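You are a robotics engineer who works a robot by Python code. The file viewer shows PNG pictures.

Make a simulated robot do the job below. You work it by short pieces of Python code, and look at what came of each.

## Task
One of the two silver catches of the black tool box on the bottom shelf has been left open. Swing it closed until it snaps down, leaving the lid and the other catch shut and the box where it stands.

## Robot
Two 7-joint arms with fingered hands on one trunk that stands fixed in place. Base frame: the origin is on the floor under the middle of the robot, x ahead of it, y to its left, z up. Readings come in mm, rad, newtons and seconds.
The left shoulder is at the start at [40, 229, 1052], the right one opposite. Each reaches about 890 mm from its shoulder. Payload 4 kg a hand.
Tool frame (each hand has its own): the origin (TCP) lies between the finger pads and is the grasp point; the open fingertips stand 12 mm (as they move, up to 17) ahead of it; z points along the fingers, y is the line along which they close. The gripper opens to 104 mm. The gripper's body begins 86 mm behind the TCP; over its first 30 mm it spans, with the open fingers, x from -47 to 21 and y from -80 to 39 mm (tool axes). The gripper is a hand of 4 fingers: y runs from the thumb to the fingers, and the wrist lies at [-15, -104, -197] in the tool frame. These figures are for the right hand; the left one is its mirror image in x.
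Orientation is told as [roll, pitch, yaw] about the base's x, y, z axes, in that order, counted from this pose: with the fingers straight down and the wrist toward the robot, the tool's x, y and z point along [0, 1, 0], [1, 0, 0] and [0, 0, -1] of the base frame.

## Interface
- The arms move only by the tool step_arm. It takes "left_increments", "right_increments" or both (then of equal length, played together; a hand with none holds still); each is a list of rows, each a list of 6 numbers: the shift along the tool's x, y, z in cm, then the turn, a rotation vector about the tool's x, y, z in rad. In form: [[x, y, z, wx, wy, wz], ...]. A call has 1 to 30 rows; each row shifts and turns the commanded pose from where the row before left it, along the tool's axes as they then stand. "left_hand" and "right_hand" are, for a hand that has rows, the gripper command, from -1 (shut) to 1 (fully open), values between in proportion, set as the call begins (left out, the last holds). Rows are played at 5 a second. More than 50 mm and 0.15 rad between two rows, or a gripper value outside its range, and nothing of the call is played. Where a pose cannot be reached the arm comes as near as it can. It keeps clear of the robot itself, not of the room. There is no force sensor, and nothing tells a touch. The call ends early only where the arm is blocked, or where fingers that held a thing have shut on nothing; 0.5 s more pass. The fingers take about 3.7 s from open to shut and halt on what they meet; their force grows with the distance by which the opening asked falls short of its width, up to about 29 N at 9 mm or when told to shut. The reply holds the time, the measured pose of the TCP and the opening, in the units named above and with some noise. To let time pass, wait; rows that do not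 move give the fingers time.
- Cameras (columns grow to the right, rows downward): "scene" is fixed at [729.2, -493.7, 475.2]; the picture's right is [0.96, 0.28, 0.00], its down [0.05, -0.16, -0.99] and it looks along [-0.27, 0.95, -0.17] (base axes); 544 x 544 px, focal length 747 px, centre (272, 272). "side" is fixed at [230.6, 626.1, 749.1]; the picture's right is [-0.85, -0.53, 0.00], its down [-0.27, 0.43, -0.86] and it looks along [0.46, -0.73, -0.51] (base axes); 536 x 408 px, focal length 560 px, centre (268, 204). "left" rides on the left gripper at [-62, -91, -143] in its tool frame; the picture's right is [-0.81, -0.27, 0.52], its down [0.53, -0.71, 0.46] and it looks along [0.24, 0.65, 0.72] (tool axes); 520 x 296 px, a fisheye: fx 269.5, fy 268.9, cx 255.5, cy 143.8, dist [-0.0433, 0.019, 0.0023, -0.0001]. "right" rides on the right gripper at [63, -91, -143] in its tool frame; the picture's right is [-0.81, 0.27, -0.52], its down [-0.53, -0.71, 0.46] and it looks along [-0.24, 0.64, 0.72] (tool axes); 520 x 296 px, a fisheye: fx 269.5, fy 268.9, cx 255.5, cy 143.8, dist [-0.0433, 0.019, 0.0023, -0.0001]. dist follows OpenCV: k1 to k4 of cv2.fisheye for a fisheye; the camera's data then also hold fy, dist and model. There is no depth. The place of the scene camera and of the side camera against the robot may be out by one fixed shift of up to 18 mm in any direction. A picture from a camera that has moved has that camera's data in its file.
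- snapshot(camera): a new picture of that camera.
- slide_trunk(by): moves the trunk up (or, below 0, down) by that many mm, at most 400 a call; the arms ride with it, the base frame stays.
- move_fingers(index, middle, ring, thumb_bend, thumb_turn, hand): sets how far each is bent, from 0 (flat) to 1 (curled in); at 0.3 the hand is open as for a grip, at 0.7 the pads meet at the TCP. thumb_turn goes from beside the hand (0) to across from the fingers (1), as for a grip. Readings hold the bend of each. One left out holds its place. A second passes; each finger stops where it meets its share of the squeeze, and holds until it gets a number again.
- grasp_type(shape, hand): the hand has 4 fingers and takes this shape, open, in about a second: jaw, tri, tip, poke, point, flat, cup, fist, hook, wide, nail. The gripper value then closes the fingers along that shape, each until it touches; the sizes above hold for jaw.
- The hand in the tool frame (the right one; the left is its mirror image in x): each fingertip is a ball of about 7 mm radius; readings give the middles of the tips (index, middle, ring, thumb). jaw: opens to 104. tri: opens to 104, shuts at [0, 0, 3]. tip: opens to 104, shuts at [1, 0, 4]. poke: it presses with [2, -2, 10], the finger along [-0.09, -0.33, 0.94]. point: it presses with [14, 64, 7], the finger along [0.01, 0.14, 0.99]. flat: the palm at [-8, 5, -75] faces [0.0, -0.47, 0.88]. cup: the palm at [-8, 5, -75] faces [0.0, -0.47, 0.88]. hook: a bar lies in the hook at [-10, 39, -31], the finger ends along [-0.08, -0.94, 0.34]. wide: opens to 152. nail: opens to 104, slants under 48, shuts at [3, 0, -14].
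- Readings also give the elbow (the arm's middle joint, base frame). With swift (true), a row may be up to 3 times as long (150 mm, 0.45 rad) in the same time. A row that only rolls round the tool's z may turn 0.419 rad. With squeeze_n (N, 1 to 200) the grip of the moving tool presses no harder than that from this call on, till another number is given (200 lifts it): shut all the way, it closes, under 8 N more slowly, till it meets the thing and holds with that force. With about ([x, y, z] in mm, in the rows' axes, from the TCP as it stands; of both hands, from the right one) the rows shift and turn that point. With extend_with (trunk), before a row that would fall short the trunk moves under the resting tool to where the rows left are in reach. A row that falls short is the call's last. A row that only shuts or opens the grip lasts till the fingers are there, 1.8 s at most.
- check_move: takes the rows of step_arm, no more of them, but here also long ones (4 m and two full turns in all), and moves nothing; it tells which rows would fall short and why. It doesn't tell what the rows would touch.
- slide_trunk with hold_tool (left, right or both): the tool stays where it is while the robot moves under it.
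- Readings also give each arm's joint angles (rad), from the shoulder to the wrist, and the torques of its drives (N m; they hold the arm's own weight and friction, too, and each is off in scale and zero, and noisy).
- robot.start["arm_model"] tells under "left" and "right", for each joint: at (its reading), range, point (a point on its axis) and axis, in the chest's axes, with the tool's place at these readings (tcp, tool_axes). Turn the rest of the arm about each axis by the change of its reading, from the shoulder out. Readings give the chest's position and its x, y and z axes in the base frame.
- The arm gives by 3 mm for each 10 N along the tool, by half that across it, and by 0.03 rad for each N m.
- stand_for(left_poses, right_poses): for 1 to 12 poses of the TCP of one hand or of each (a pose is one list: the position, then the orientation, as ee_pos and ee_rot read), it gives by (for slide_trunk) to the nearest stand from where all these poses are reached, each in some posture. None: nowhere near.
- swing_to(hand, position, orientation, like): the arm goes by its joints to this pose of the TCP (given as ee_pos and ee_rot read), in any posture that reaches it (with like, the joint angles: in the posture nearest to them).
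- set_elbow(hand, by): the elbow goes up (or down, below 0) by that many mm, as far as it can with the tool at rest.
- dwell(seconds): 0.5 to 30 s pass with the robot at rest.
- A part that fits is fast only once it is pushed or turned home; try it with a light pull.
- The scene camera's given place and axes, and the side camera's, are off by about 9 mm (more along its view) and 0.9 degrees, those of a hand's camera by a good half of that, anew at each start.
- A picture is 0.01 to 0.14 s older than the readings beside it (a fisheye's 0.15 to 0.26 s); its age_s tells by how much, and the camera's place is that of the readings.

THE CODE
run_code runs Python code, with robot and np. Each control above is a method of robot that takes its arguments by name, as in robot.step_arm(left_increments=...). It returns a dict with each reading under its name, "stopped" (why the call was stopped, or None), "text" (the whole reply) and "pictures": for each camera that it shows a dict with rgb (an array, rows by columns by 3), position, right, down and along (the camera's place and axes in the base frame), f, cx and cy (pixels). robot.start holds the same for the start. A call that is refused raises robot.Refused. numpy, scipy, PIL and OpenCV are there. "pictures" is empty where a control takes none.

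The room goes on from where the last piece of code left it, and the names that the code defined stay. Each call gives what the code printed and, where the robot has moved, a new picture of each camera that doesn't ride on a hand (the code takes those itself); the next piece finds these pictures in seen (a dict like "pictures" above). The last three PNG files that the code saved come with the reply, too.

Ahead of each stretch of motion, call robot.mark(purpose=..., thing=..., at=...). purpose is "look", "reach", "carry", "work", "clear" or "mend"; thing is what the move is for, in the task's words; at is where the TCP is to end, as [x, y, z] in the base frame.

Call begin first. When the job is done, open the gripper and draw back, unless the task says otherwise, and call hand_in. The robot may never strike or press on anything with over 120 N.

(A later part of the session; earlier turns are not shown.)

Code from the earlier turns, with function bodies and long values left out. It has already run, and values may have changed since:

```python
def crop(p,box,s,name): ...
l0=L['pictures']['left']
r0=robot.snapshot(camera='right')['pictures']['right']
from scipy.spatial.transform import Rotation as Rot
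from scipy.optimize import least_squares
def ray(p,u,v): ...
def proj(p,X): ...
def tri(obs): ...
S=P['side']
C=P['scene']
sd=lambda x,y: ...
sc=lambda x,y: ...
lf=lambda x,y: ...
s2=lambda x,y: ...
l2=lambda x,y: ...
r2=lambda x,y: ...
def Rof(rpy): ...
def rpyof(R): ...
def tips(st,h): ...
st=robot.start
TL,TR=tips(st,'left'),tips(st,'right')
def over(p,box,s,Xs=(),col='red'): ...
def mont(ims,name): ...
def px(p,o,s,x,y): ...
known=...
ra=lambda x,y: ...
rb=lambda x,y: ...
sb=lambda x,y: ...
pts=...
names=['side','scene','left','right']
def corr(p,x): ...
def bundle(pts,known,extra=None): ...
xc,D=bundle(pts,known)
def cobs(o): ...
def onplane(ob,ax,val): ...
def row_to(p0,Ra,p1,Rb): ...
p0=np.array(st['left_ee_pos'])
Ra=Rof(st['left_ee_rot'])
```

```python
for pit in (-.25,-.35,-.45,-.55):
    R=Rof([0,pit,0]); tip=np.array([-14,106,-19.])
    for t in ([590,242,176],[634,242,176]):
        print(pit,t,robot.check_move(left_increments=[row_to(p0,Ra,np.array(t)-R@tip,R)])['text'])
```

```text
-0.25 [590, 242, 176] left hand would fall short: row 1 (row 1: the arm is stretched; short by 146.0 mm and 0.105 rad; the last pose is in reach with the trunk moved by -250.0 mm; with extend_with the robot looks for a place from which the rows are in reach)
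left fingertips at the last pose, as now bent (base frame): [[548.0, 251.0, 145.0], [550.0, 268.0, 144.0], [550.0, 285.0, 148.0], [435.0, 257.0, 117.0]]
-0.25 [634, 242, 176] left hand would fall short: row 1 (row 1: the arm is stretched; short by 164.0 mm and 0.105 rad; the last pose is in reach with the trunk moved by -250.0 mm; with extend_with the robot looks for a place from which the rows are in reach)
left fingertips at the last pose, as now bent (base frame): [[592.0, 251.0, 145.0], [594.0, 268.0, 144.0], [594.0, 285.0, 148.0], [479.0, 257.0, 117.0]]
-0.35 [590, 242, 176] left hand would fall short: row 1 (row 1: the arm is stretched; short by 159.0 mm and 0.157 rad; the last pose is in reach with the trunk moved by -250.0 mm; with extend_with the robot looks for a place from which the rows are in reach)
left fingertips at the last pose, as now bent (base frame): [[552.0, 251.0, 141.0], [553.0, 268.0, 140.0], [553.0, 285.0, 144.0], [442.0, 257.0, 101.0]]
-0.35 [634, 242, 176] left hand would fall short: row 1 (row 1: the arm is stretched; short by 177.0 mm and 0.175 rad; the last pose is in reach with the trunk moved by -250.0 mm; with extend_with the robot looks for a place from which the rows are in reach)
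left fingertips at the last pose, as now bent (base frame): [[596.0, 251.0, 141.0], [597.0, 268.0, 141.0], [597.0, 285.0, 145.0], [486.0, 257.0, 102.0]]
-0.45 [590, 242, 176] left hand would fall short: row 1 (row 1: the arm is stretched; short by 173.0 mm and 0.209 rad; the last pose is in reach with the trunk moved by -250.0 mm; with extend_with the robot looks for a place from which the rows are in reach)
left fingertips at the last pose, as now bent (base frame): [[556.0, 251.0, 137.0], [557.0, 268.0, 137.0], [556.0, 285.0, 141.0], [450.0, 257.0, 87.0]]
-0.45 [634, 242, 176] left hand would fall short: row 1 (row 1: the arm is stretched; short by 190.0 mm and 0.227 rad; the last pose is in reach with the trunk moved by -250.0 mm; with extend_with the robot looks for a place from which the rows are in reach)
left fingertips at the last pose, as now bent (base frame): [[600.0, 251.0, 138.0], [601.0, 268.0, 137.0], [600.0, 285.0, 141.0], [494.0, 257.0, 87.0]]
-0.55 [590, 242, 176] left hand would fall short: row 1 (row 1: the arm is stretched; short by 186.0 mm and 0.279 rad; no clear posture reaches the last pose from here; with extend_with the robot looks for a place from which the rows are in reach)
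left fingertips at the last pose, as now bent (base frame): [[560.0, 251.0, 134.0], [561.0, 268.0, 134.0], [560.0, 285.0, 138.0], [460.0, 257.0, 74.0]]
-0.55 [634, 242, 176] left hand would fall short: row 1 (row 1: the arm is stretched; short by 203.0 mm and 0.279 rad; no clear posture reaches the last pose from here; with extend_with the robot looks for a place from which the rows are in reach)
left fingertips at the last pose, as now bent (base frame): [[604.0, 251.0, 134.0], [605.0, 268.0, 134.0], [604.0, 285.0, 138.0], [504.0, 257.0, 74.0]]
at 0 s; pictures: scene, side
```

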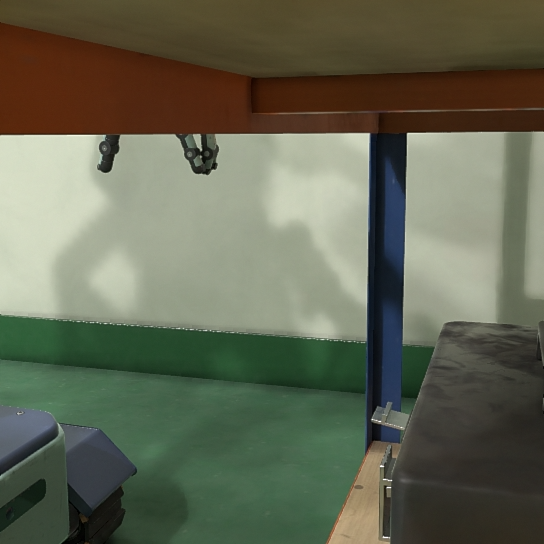

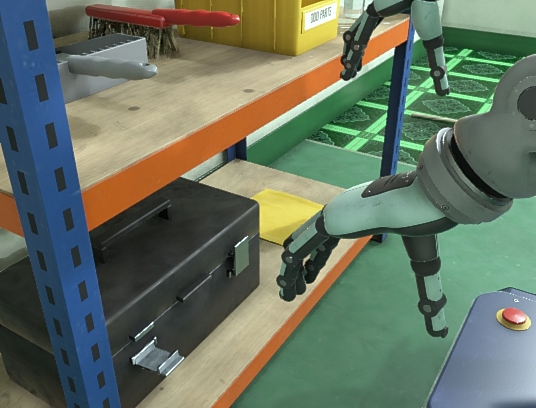

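```python
robot.mark(purpose='reach',thing='open silver catch of the tool box',at=[480,256,129])
st=robot.move_fingers(index=0.0,middle=0.9,ring=0.9,hand='left')
print(st['text'])
l1=robot.snapshot(camera='left')['pictures']['left'];l1['name']='left'
S1=robot.snapshot(camera='side')['pictures']['side'];S1['name']='side'
C1=robot.snapshot(camera='scene')['pictures']['scene'];C1['name']='scene'
T=tips(st,'left');print(T)
over(corr(l1,xc),(0,0,520,296),2,T).save('a.png')
over(corr(S1,xc),(220,150,460,350),4,T).save('b.png')
over(corr(C1,xc),(85,115,285,185),6,T).save('c.png')
```

```text
time: 2.0
left_ee_pos: [357.3, 278.3, 449.5]
left_ee_rot: [0.001, 0.003, -0.001]
left_finger_gap: 142.7
left_shape: fingers
left_bend: [0.01, 0.86, 0.84, 0.3, 0.97]
left_fingertips: [[-12.2, 96.2, -23.7], [9.6, -15.9, -29.9], [24.1, -19.0, -28.5], [-0.2, -59.8, 2.4]]
left_joint angles: [-0.384, 0.407, -0.169, 1.819, 0.079, -0.733, 0.377]
left_joint torques: [1.91, 4.59, 2.57, 6.8, -0.2, 0.55, 0.02]
left_elbow: [-53.1, 359.6, 744.1]
right_ee_pos: [452.4, -4.4, 547.9]
right_ee_rot: [0.002, 0.002, -0.003]
right_finger_gap: 103.7
right_shape: jaw
right_bend: [0.3, 0.3, 0.3, 0.3, 0.97]
right_fingertips: [[5.6, 57.8, 2.9], [-10.6, 59.4, 3.7], [-28.8, 59.2, -0.3], [0.1, -58.7, 2.5]]
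right_joint angles: [0.33, 0.236, -1.009, 1.737, -0.159, -1.367, 1.052]
right_joint torques: [9.46, -3.57, 3.74, 6.39, -0.49, 0.47, -0.07]
right_elbow: [167.8, -284.6, 733.8]
trunk travel left (down, up): [-256.0, 251.0]
chest position: [13.5, 0.5, 1051.2]
chest axes: [[0.9999, 0.0, -0.0131], [0.0, 1.0, 0.0], [0.0131, 0.0, 0.9999]]
[[453.55835853 265.9800416  472.89908199]
 [341.49937817 287.88590062 479.45715038]
 [338.40973857 302.39039026 478.0809573 ]
 [297.49290082 278.16220712 447.27921173]]
at 2 s; pictures: scene, side, a.png, b.png, c.png
```

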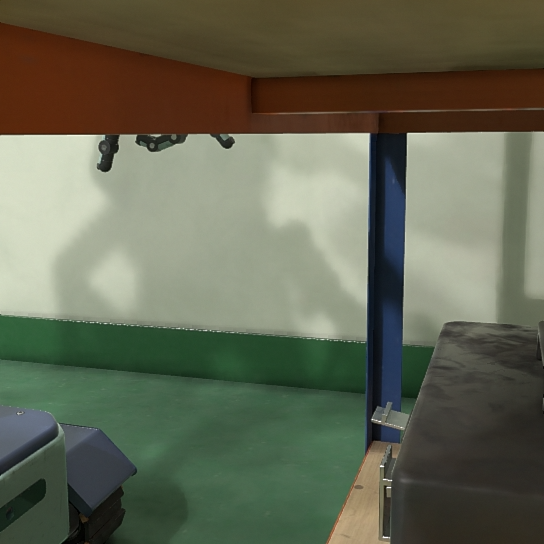

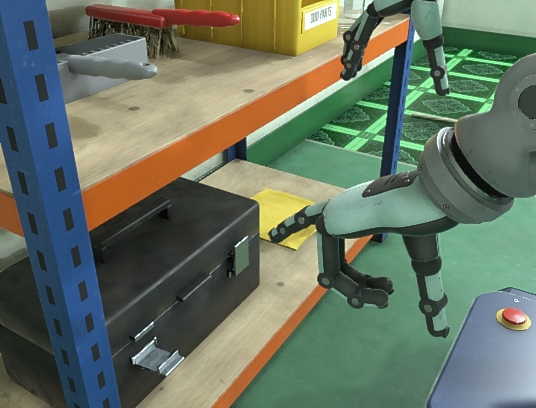

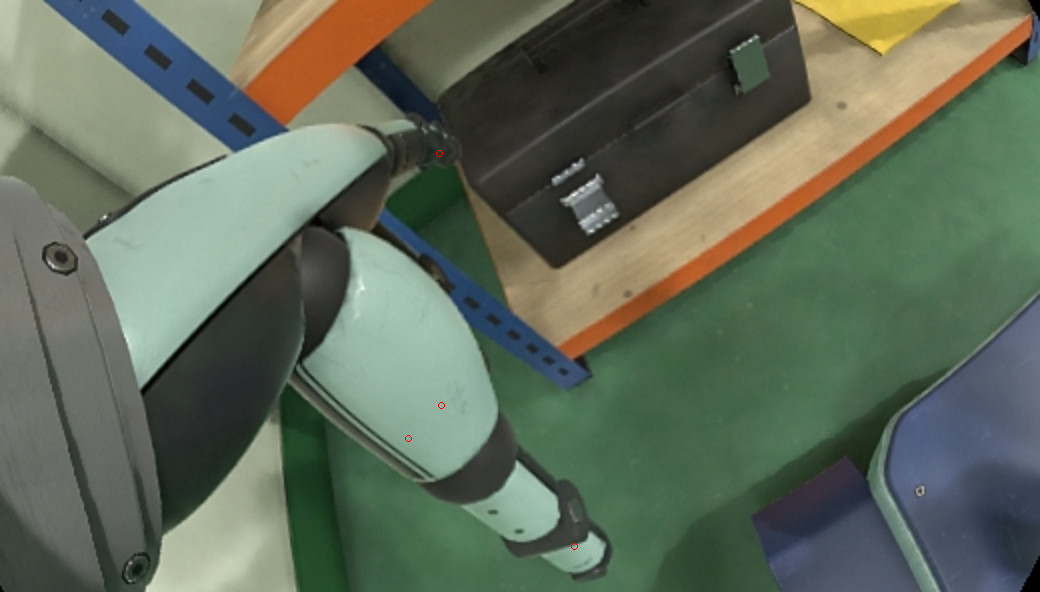

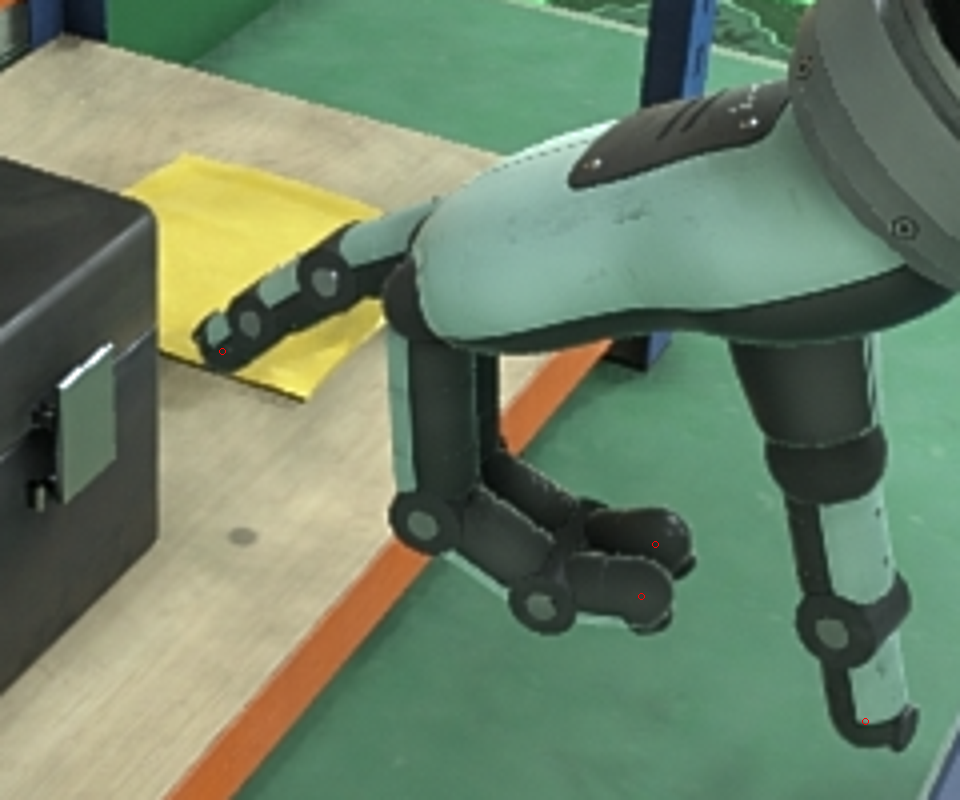

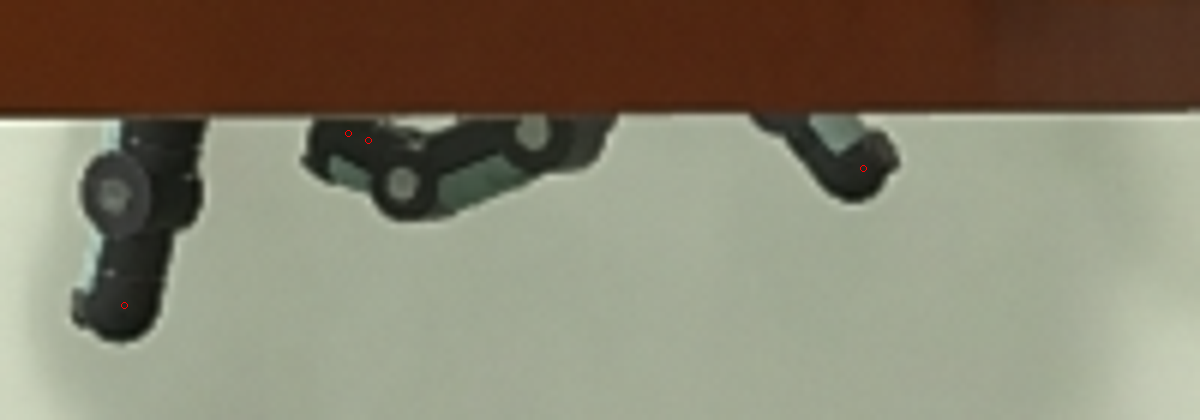

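```python
TIP=np.array([-12.4,96.4,-23.8])
Rw=Rof([0,-.37,0])
def rows_between(p0,Ra,p1,Rb,n,ease=True):
    rv=Rot.from_matrix(Ra.T@Rb).as_rotvec(); rows=[];pp,RR=np.array(p0,float),Ra
    for i in range(1,n+1):
        s=i/n
        if ease: s=.5*s+.5*(3*s*s-2*s**3)
        p=p0+(np.array(p1)-p0)*s;R=Ra@Rot.from_rotvec(rv*s).as_matrix()
        rows.append([float(a) for a in row_to(pp,RR,p,R)]);pp,RR=p,R
    return rows
p0=np.array(st['left_ee_pos']);Ra=Rof(st['left_ee_rot'])
p1=np.array([586,242,437.])-Rw@TIP
rows=rows_between(p0,Ra,p1,Rw,6)
print(robot.check_move(left_increments=rows)['text'])
robot.mark(purpose='reach',thing='open silver catch of the tool box',at=[float(p1[0]),float(p1[1]),float(p1[2]-250)])
st=robot.step_arm(left_increments=rows)
print(st['stopped'],tips(st,'left').round(1),st['chest position'],st['trunk travel left (down, up)'],st['right_ee_pos'])
if st['stopped'] is None and np.linalg.norm(np.array(st['left_ee_pos'])-p1)<5:
    st=robot.slide_trunk(by=-250)
    print(st['text'])
def look():
    o=[]
    for n in ('left','side','scene','right'):
        p=robot.snapshot(camera=n)['pictures'][n];p['name']=n;o.append(p)
    return o
l2_,S2,C2,r2_=look()
T=tips(st,'left');print(T.round(1))
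X=[T[0]]+[D[k] for k in ('tipL','tipR','hingeL','hingeR','keepL','keepR')]
mont([over(corr(l2_,xc),(0,0,520,296),2,X),over(corr(r2_,xc),(0,0,260,296),2,X)],'a.png')
over(corr(S2,xc),(100,290,280,408),6,X).save('b.png')
over(corr(C2,xc),(270,350,450,500),6,X).save('c.png')
```

```text
every row is in reach
left fingertips at the last pose, as now bent (base frame): [[584.0, 242.0, 438.0], [478.0, 264.0, 403.0], [475.0, 278.0, 401.0], [449.0, 254.0, 357.0]]
None [[584.  242.2 437.8]
 [476.  264.1 411.7]
 [471.1 278.2 415. ]
 [447.9 253.7 357.2]] [13.4, 0.4, 1051.2] [-256.0, 251.0] [452.3, -4.5, 548.0]
time: 4.3
left_ee_pos: [502.7, 254.4, 380.8]
left_ee_rot: [-0.002, -0.369, 0.005]
left_finger_gap: 142.8
left_shape: fingers
left_bend: [0.01, 0.9, 0.9, 0.3, 0.97]
left_fingertips: [[-12.2, 96.2, -23.7], [10.0, -13.9, -38.3], [24.1, -17.2, -43.2], [-0.2, -59.8, 2.4]]
left_joint angles: [-0.017, 0.119, -0.075, 1.096, -0.176, -0.047, 0.319]
left_joint torques: [7.26, 1.77, 0.72, 6.22, 0.02, 0.83, 0.03]
left_elbow: [65.8, 268.9, 708.7]
right_ee_pos: [452.4, -4.5, 547.9]
right_ee_rot: [0.002, 0.002, -0.003]
right_finger_gap: 103.7
right_shape: jaw
right_bend: [0.3, 0.3, 0.3, 0.3, 0.97]
right_fingertips: [[5.6, 57.8, 2.9], [-10.6, 59.4, 3.7], [-28.8, 59.2, -0.3], [0.1, -58.7, 2.5]]
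right_joint angles: [0.33, 0.236, -1.009, 1.737, -0.159, -1.367, 1.052]
right_joint torques: [9.57, -3.68, 3.8, 6.4, -0.48, 0.49, -0.07]
right_elbow: [167.8, -284.6, 733.8]
right hand out of reach, approached as far as the arm can: row 1 (row 1: the arm would meet the robot's body; short by 250.0 mm and 0.0 rad)
trunk travel left (down, up): [-256.0, 251.0]
chest position: [13.6, 0.5, 1051.2]
chest axes: [[0.9999, 0.0, -0.0132], [0.0, 1.0, 0.0], [0.0132, 0.0, 0.9999]]
[[583.9 242.7 437.6]
 [475.9 264.3 411.5]
 [471.  278.4 414.8]
 [447.8 253.9 357. ]]
at 4 s; pictures: scene, side, a.png, b.png, c.png
```

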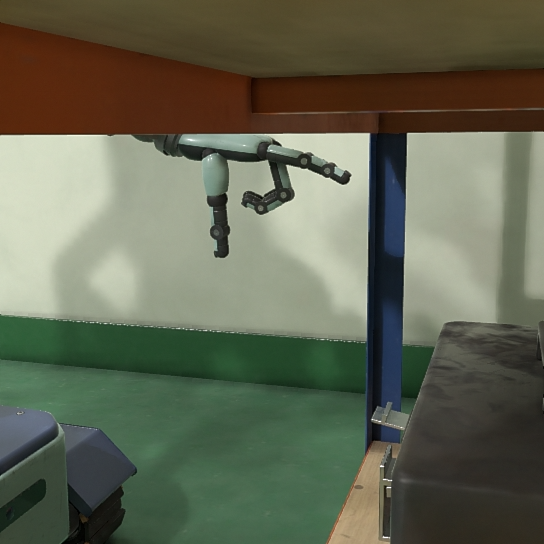

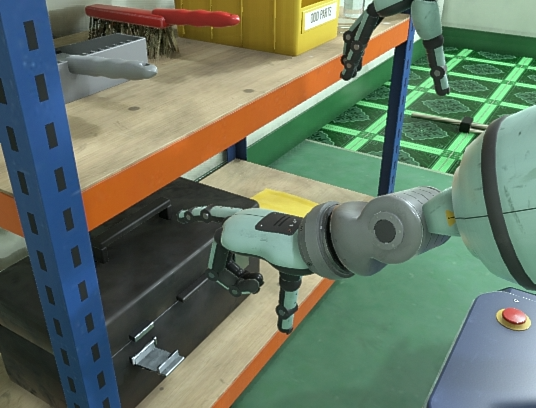

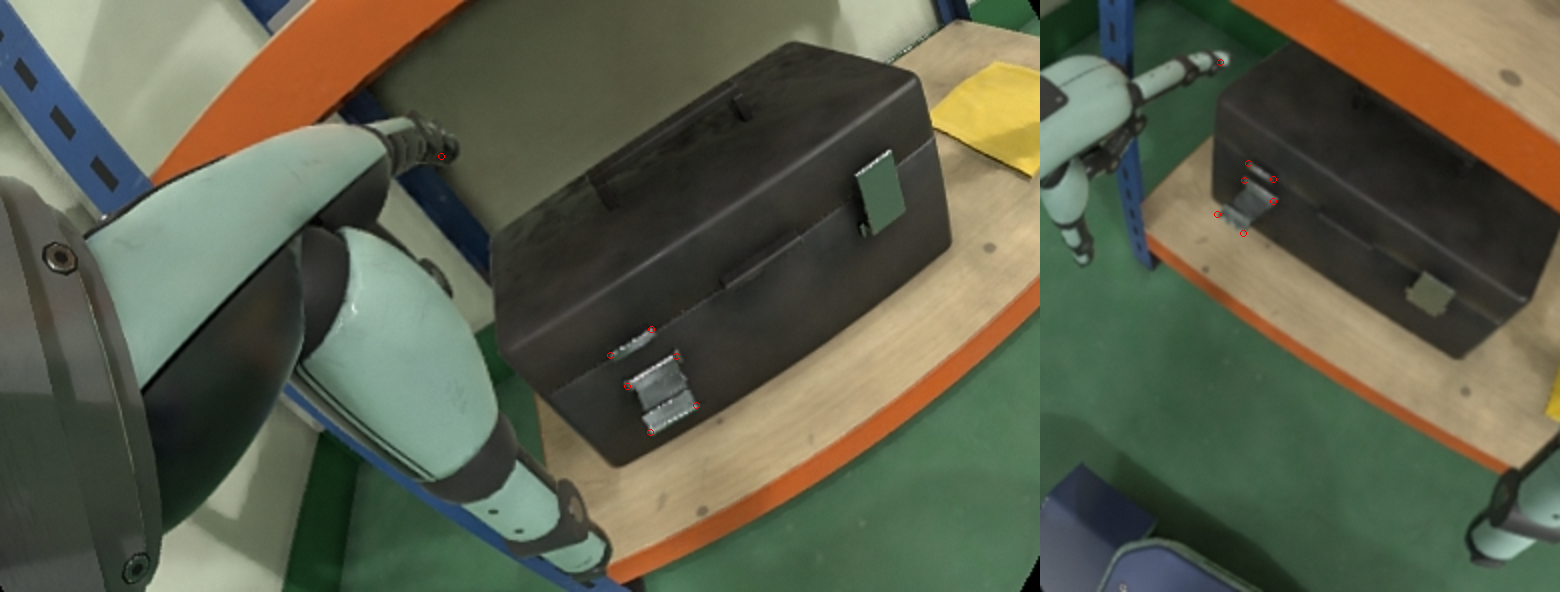

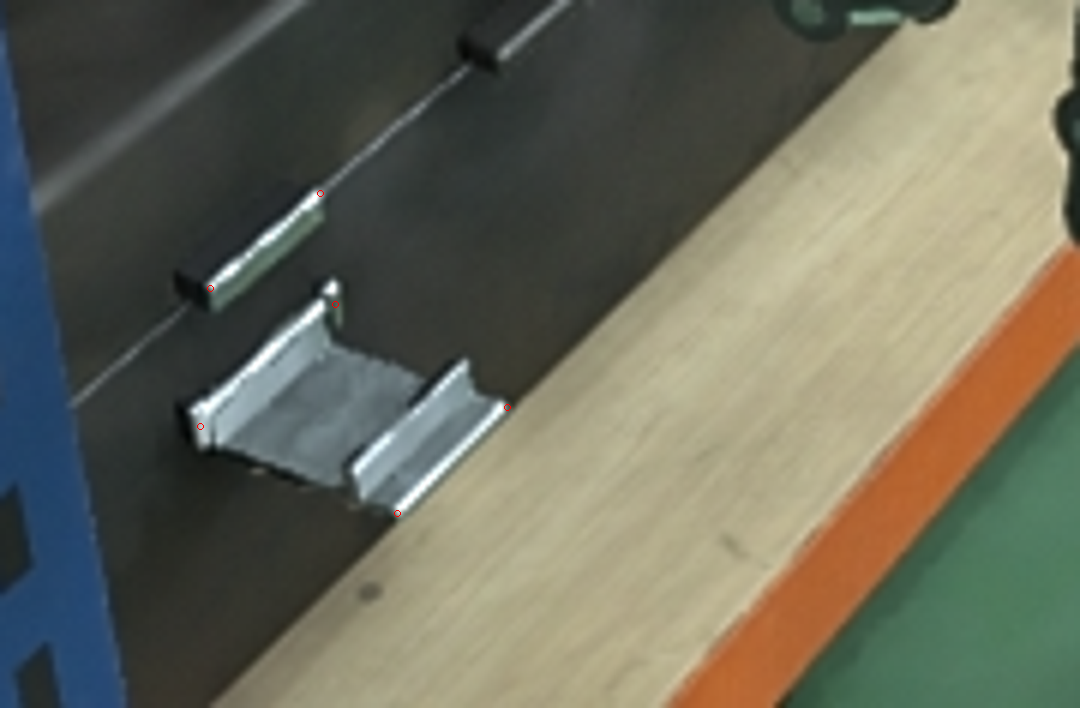

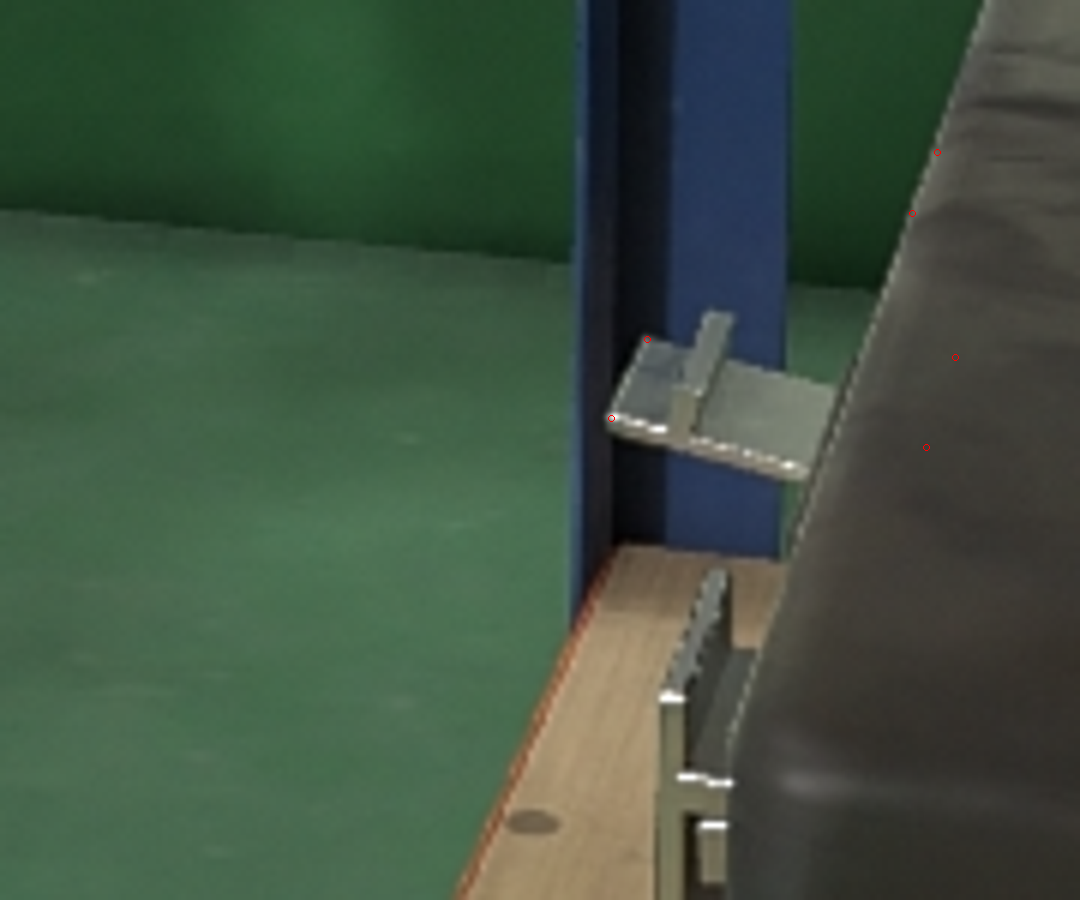

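```python
pr=np.array(st['right_ee_pos']);Rr=Rof(st['right_ee_rot'])
print(robot.check_move(right_increments=rows_between(pr,Rr,pr+[0,0,-250],Rr,10,False))['text'])
p0=np.array(st['left_ee_pos']);Ra=Rof(st['left_ee_rot'])
for d in ([0,0,-250],[0,0,-230],[10,0,-255],[20,0,-260],[45,0,-263]):
    print(d,robot.check_move(left_increments=[row_to(p0,Ra,p0+d,Ra)])['text'])
crop(r2_,(0,0,520,296),2,'a.png')
```

```text
right hand would fall short: row 10 (row 10: the arm is stretched; short by 9.0 mm and 0.0 rad; the last pose is in reach with the trunk moved by -100.0 mm; with extend_with the robot looks for a place from which the rows are in reach)
right fingertips at the last pose, as now bent (base frame): [[509.0, 3.0, 295.0], [510.0, -14.0, 294.0], [510.0, -31.0, 298.0], [392.0, -3.0, 296.0]]
[0, 0, -250] left hand would fall short: row 1 (row 1: the arm is stretched; short by 181.0 mm and 0.0 rad; the last pose is in reach with the trunk moved by -250.0 mm; with extend_with the robot looks for a place from which the rows are in reach)
left fingertips at the last pose, as now bent (base frame): [[585.0, 242.0, 189.0], [477.0, 264.0, 163.0], [473.0, 278.0, 165.0], [449.0, 254.0, 108.0]]
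[0, 0, -230] left hand would fall short: row 1 (row 1: the arm is stretched; short by 160.0 mm and 0.0 rad; the last pose is in reach with the trunk moved by -250.0 mm; with extend_with the robot looks for a place from which the rows are in reach)
left fingertips at the last pose, as now bent (base frame): [[585.0, 242.0, 209.0], [477.0, 264.0, 183.0], [473.0, 278.0, 185.0], [449.0, 254.0, 128.0]]
[10, 0, -255] left hand would fall short: row 1 (row 1: the arm is stretched; short by 188.0 mm and 0.0 rad; the last pose is in reach with the trunk moved by -250.0 mm; with extend_with the robot looks for a place from which the rows are in reach)
left fingertips at the last pose, as now bent (base frame): [[595.0, 242.0, 184.0], [487.0, 264.0, 158.0], [483.0, 278.0, 161.0], [460.0, 254.0, 103.0]]
[20, 0, -260] left hand would fall short: row 1 (row 1: the arm is stretched; short by 194.0 mm and 0.0 rad; the last pose is in reach with the trunk moved by -200.0 mm; with extend_with the robot looks for a place from which the rows are in reach)
left fingertips at the last pose, as now bent (base frame): [[605.0, 242.0, 179.0], [497.0, 264.0, 153.0], [493.0, 278.0, 156.0], [470.0, 254.0, 98.0]]
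[45, 0, -263] left hand would fall short: row 1 (row 1: the arm is stretched; short by 202.0 mm and 0.0 rad; the last pose is in reach with the trunk moved by -250.0 mm; with extend_with the robot looks for a place from which the rows are in reach)
left fingertips at the last pose, as now bent (base frame): [[630.0, 242.0, 176.0], [522.0, 264.0, 150.0], [518.0, 278.0, 153.0], [494.0, 254.0, 95.0]]
at 4 s; pictures: scene, side, a.png
```

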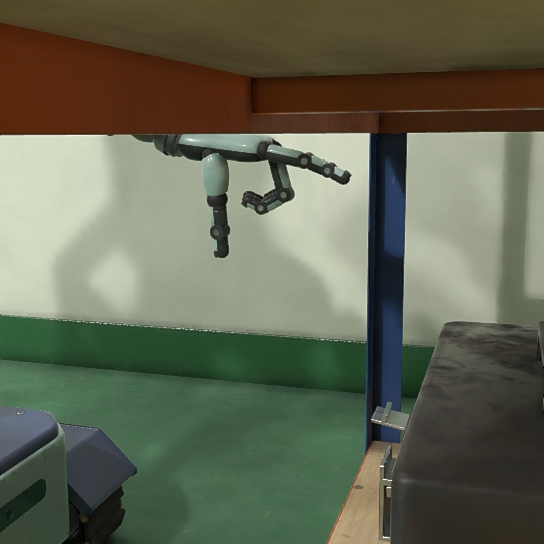

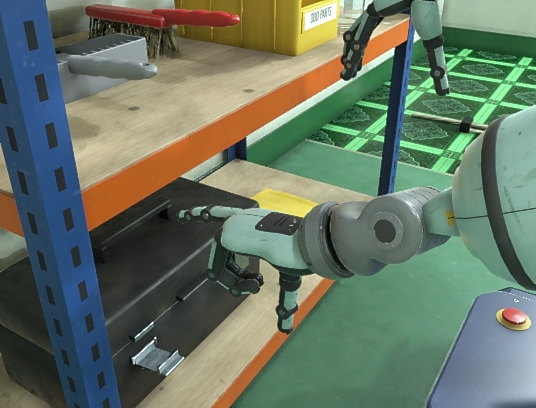

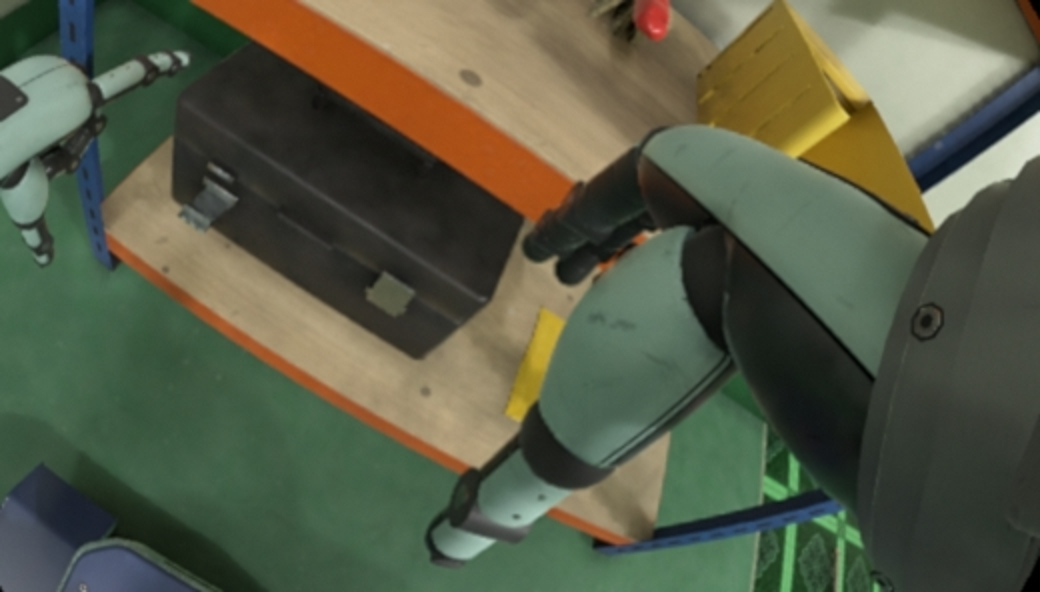

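```python
robot.mark(purpose='reach',thing='open silver catch of the tool box',at=[503,254,131])
st=robot.slide_trunk(by=-250,hold_tool='right')
print(st['text'])
def show():
    global lk,Sk,Ck,rk
    lk,Sk,Ck,rk=look()
    T=tips(st,'left');print(T.round(1))
    X=[T[0]]+[D[k] for k in ('tipL','tipR','hingeL','hingeR','keepL','keepR')]
    mont([over(corr(lk,xc),(0,0,520,296),2,X),over(corr(rk,xc),(0,0,260,296),2,X)],'a.png')
    over(corr(Sk,xc),(100,290,280,408),6,X).save('b.png')
    over(corr(Ck,xc),(270,350,450,500),6,X).save('c.png')
show()
```

```text
time: 8.6
left_ee_pos: [504.9, 253.0, 132.2]
left_ee_rot: [-0.002, -0.369, 0.005]
left_finger_gap: 142.8
left_shape: fingers
left_bend: [0.01, 0.9, 0.9, 0.3, 0.97]
left_fingertips: [[-12.2, 96.2, -23.7], [10.0, -13.9, -38.3], [24.1, -17.2, -43.2], [-0.2, -59.8, 2.4]]
left_joint angles: [-0.007, 0.126, -0.087, 1.091, -0.269, -0.052, 0.424]
left_joint torques: [7.29, 2.43, 1.06, 6.33, 0.02, 0.76, 0.02]
left_elbow: [67.2, 268.5, 461.6]
right_ee_pos: [453.1, -3.9, 548.3]
right_ee_rot: [0.002, 0.002, -0.003]
right_finger_gap: 103.7
right_shape: jaw
right_bend: [0.3, 0.3, 0.3, 0.3, 0.97]
right_fingertips: [[5.6, 57.8, 2.9], [-10.6, 59.4, 3.7], [-28.8, 59.2, -0.3], [0.1, -58.7, 2.5]]
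right_joint angles: [0.771, 0.202, -0.96, 2.15, 0.236, -2.039, 1.068]
right_joint torques: [13.81, -3.52, 6.36, 3.28, -0.41, 0.37, -0.11]
right_elbow: [292.3, -276.2, 566.9]
trunk travel left (down, up): [-6.0, 501.0]
chest position: [10.8, 0.7, 800.5]
chest axes: [[0.9999, 0.0, -0.0134], [0.0, 1.0, 0.0], [0.0134, 0.0, 0.9999]]
[[586.1 241.3 189. ]
 [478.1 262.9 162.9]
 [473.2 277.  166.2]
 [450.  252.5 108.4]]
at 9 s; pictures: scene, side, a.png, b.png, c.png
```

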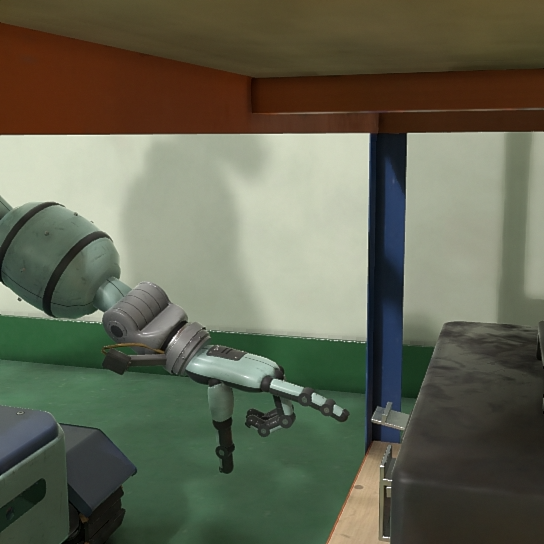

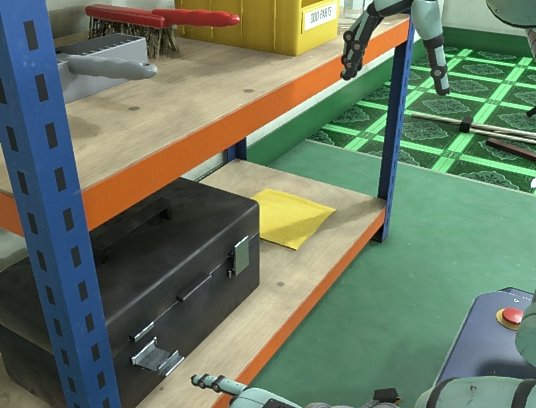

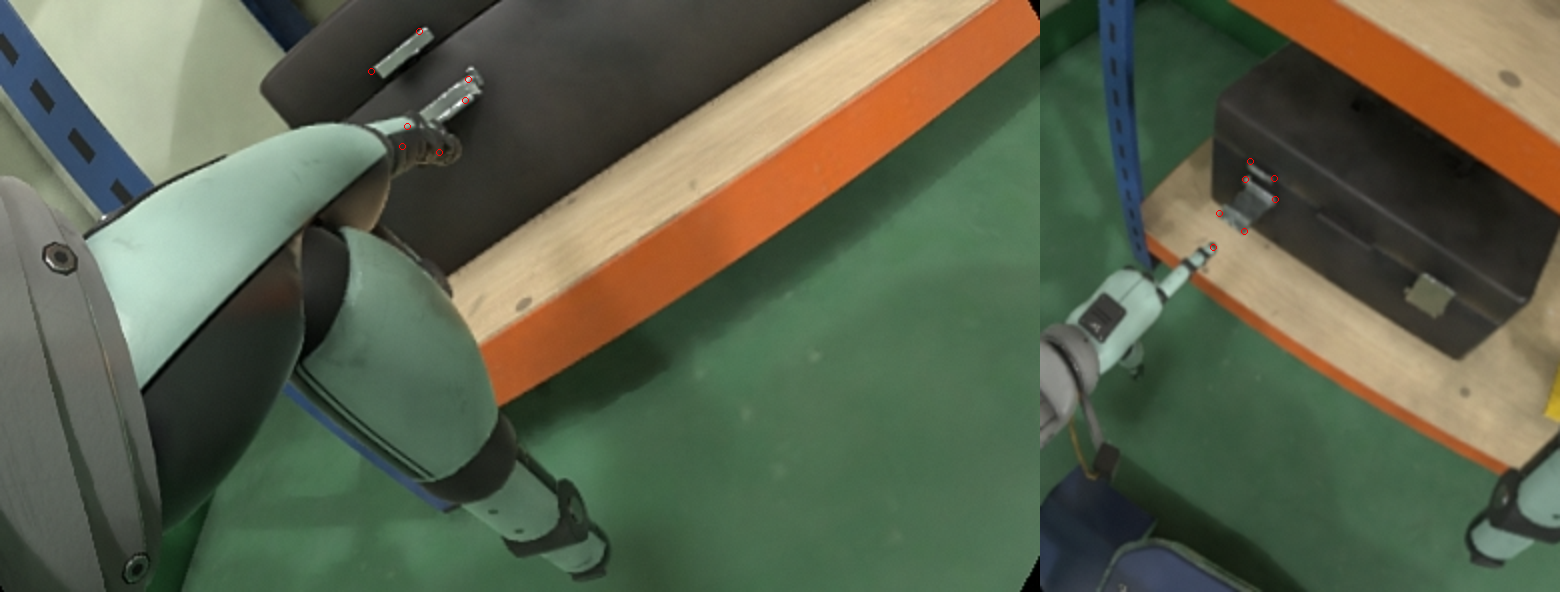

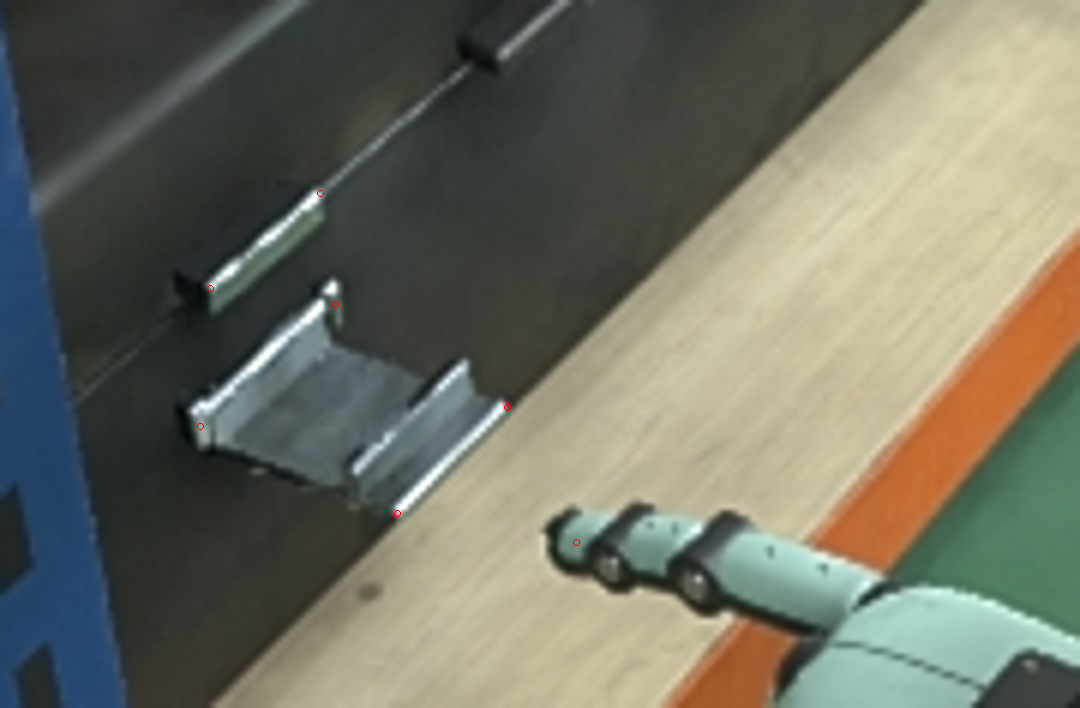

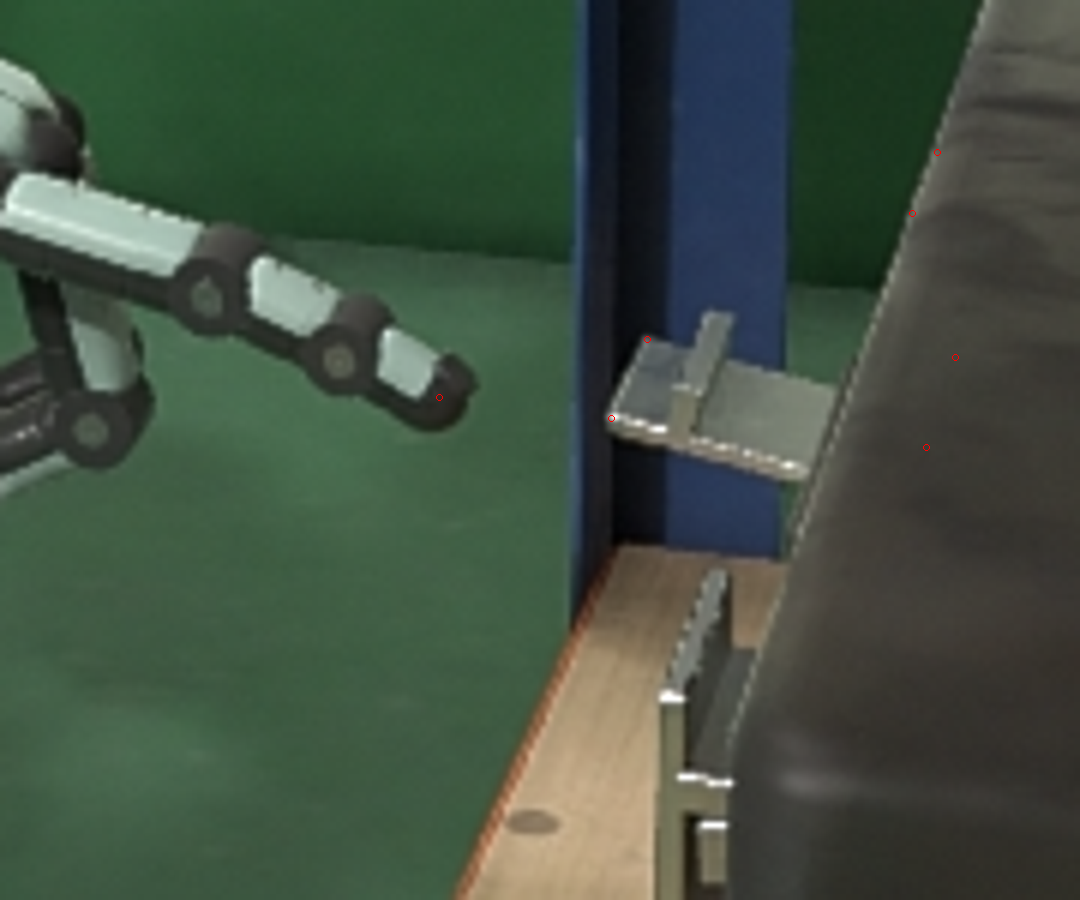

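```python
H=np.array([674.,197.])
def arc(a,s,off):
    a=np.radians(a);q=H+s*np.array([-np.sin(a),np.cos(a)])+off*np.array([-np.cos(a),-np.sin(a)])
    return [q[0],241,q[1]]
path=[[597,241,181],[611,241,176],[623,241,176]]+[arc(a,s,o) for a,s,o in ((81,45,19.5),(69,45,19.5),(56,45,19.5),(43,45,19.5),(31,44.5,19.5),(21,44,19.3),(13,44,19),(7,44,19),(3,44,18.7),(0,44,18.5))]
def rows_path(st,path):
    R=Rof(st['left_ee_rot']);p=np.array(st['left_ee_pos'])+R@TIP;rows=[]
    for q in path:
        rows.append([float(a) for a in R.T@(np.array(q)-p)/10]+[0,0,0]);p=np.array(q)
    return rows
print(np.round(path,1))
rows=rows_path(st,path)
ck=robot.check_move(left_increments=rows)['text'];print(ck)
if ck.startswith('every row'):
    off=Rof(st['left_ee_rot'])@TIP
    robot.mark(purpose='work',thing='open silver catch of the tool box',at=[float(a) for a in np.array(path[-1])-off])
    st=robot.step_arm(left_increments=rows)
    print(st['text'])
    show()
```

```text
[[597.  241.  181. ]
 [611.  241.  176. ]
 [623.  241.  176. ]
 [626.5 241.  184.8]
 [625.  241.  194.9]
 [625.8 241.  206. ]
 [629.  241.  216.6]
 [634.4 241.  225.1]
 [640.2 241.  231.2]
 [645.6 241.  235.6]
 [649.8 241.  238.4]
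 [653.  241.  240. ]
 [655.5 241.  241. ]]
every row is in reach
left fingertips at the last pose, as now bent (base frame): [[653.0, 242.0, 241.0], [545.0, 264.0, 215.0], [541.0, 278.0, 218.0], [517.0, 254.0, 160.0]]
time: 11.6
left_ee_pos: [572.1, 253.7, 183.1]
left_ee_rot: [-0.002, -0.369, 0.003]
left_finger_gap: 143.7
left_shape: fingers
left_bend: [0.0, 0.9, 0.9, 0.3, 0.97]
left_fingertips: [[-11.7, 96.4, -25.7], [10.0, -13.9, -38.3], [24.1, -17.2, -43.2], [-0.2, -59.8, 2.4]]
left_joint angles: [0.126, 0.178, -0.171, 1.129, -0.131, -0.216, 0.377]
left_joint torques: [11.08, 2.28, 1.8, 6.32, -0.11, 0.92, 0.01]
left_elbow: [113.6, 282.6, 466.2]
right_ee_pos: [453.3, -3.9, 547.9]
right_ee_rot: [0.002, 0.002, -0.003]
right_finger_gap: 103.7
right_shape: jaw
right_bend: [0.3, 0.3, 0.3, 0.3, 0.97]
right_fingertips: [[5.6, 57.8, 2.9], [-10.6, 59.4, 3.7], [-28.8, 59.2, -0.3], [0.1, -58.7, 2.5]]
right_joint angles: [0.768, 0.202, -0.962, 2.15, 0.232, -2.035, 1.068]
right_joint torques: [13.42, -2.94, 6.16, 3.17, -0.46, 0.45, -0.06]
right_elbow: [292.3, -276.2, 566.9]
left joints allow a turn about the tool's z of: [1.745, -0.175]
trunk travel left (down, up): [-6.0, 501.0]
chest position: [10.8, 0.7, 801.0]
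chest axes: [[0.9999, 0.0, -0.0134], [0.0, 1.0, 0.0], [0.0134, 0.0, 0.9999]]
[[652.8 242.3 241.9]
 [545.3 263.7 213.8]
 [540.4 277.8 217.1]
 [517.2 253.3 159.3]]
at 12 s; pictures: scene, side, a.png, b.png, c.png
```

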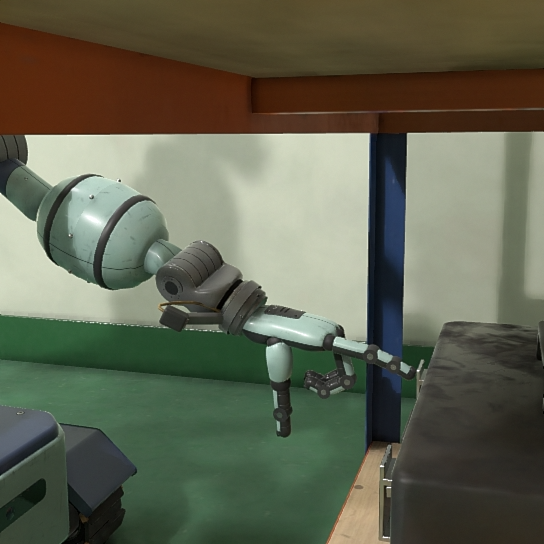

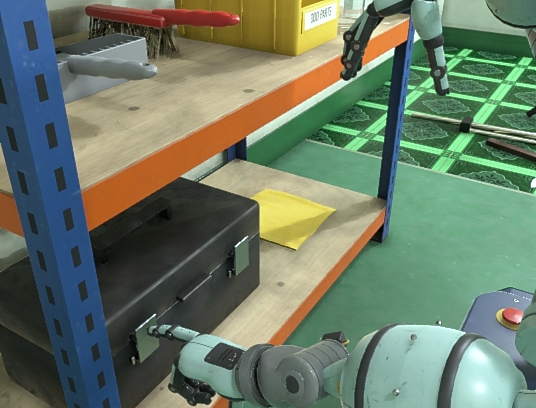

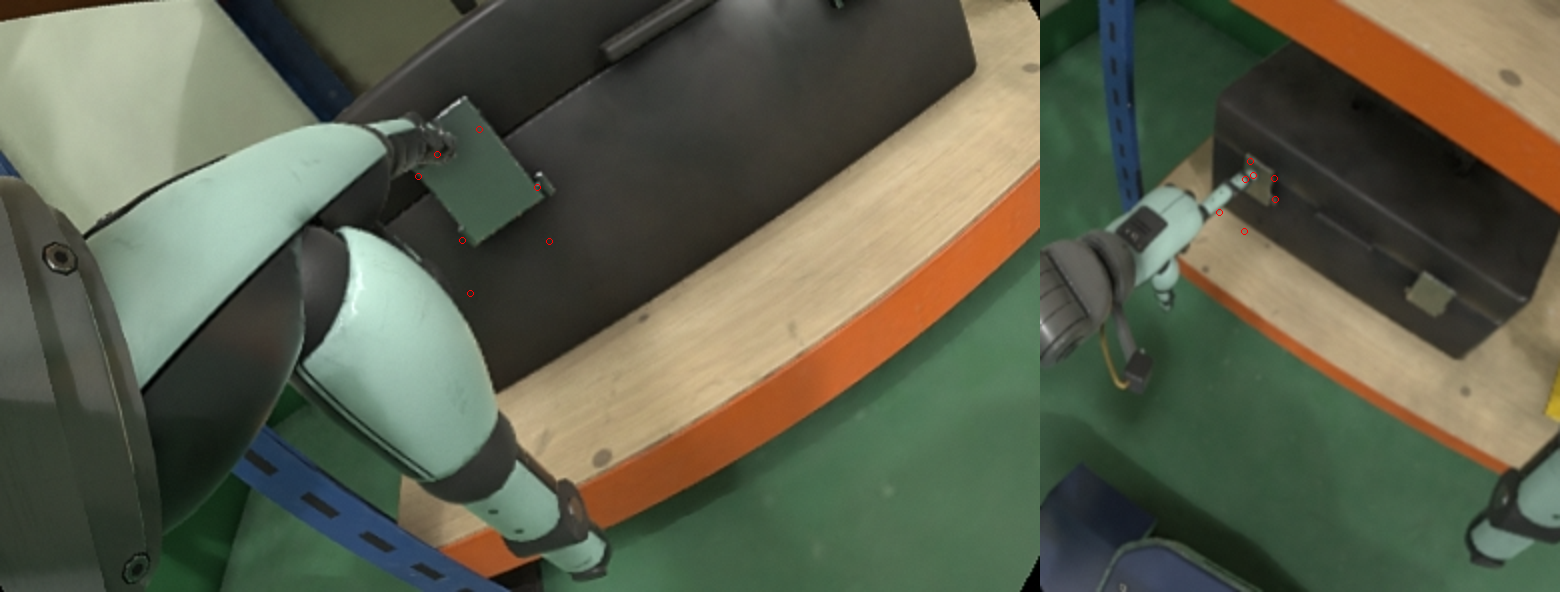

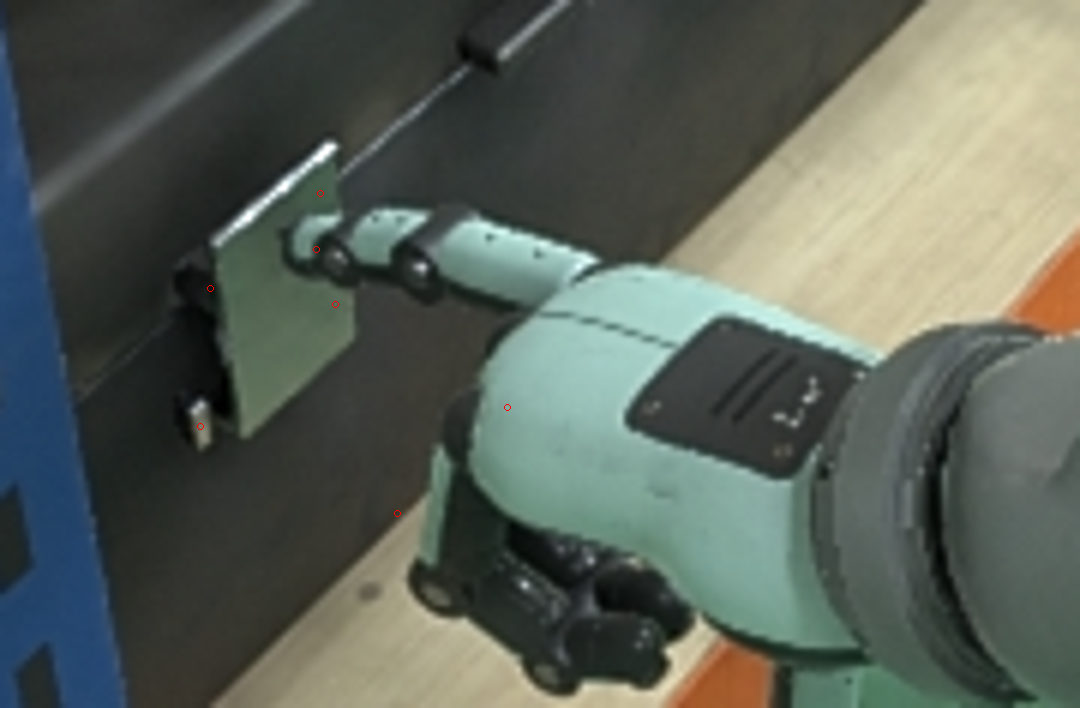

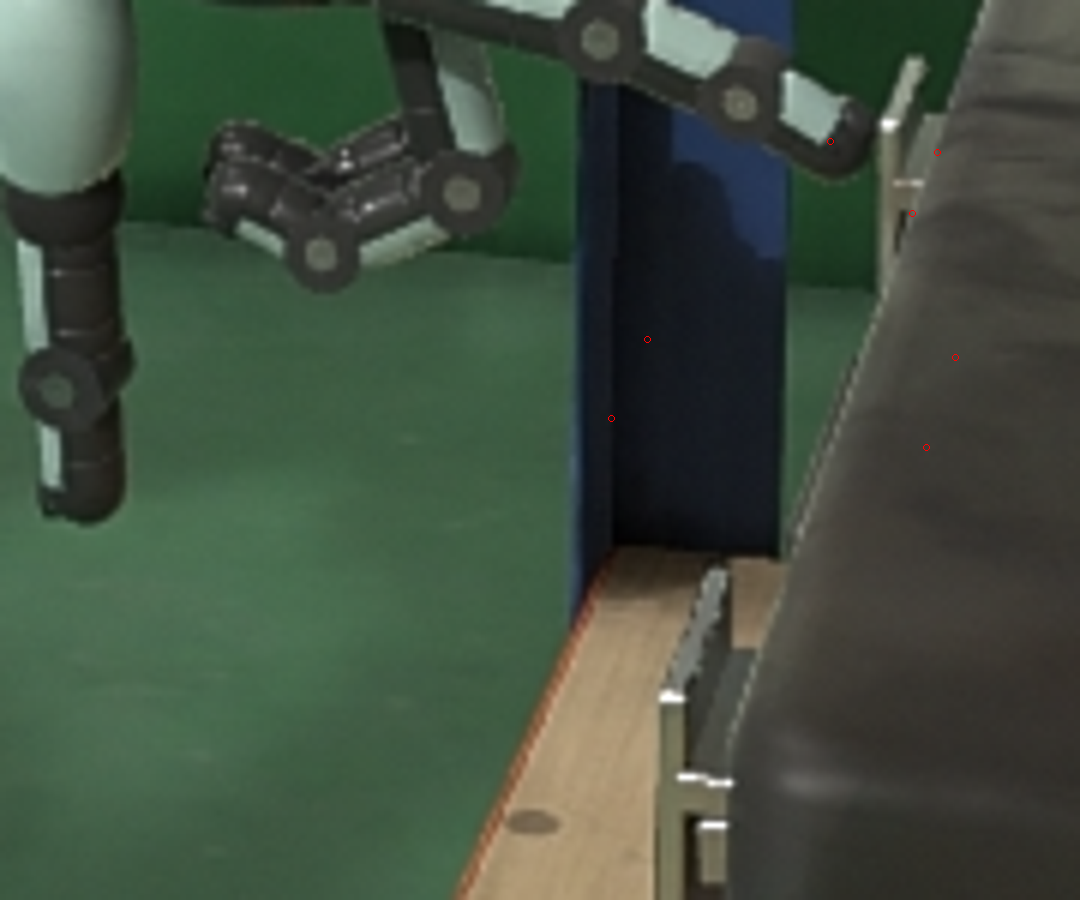

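```python
a=lambda x,y:px(Sk,(100,290),6,x,y); b=lambda x,y:px(Ck,(270,350),6,x,y); c=lambda x,y:px(lk,(0,0),2,x,y)
print('topL',tri(cobs([a(214,243),b(915,60)])))
print('topR',tri(cobs([a(332,145),b(888,123)])))
print('botL',onplane(a(242,438),1,260),'botR',onplane(a(357,335),1,223))
print(D['closedTopL'],D['closedTopR'],D['closedBotL'],D['closedBotR'])
sh=np.array([0,223.8,0]);X=[D[k]+sh for k in ('closedTopL','closedTopR','closedBotL','closedBotR')]+[D['closedTopL'],D['closedTopR']]
mont([over(corr(Ck,xc),(400,350,440,410),14,X),over(corr(Ck,xc),(365,435,425,544),8,X)],'a.png')
mont([over(corr(Sk,xc),(120,305,180,375),10,X),over(corr(Sk,xc),(210,220,270,290),10,X)],'b.png')
```

```text
topL (array([664.7, 260. , 251.9]), [[0.0, -0.0], [0.0, -0.1]])
topR (array([664.2, 223.1, 252.1]), [[-0.0, -0.1], [0.0, -0.0]])
botL [665.3 260.  193.7] botR [664.  223.  194.8]
[664.02399401  35.91122283 252.05688424] [663.84794231  -0.00371349 251.49227936] [663.47934258  36.54630387 194.50813748] [662.92756315  -0.62215402 194.63031976]
at 12 s; pictures: a.png, b.png
```

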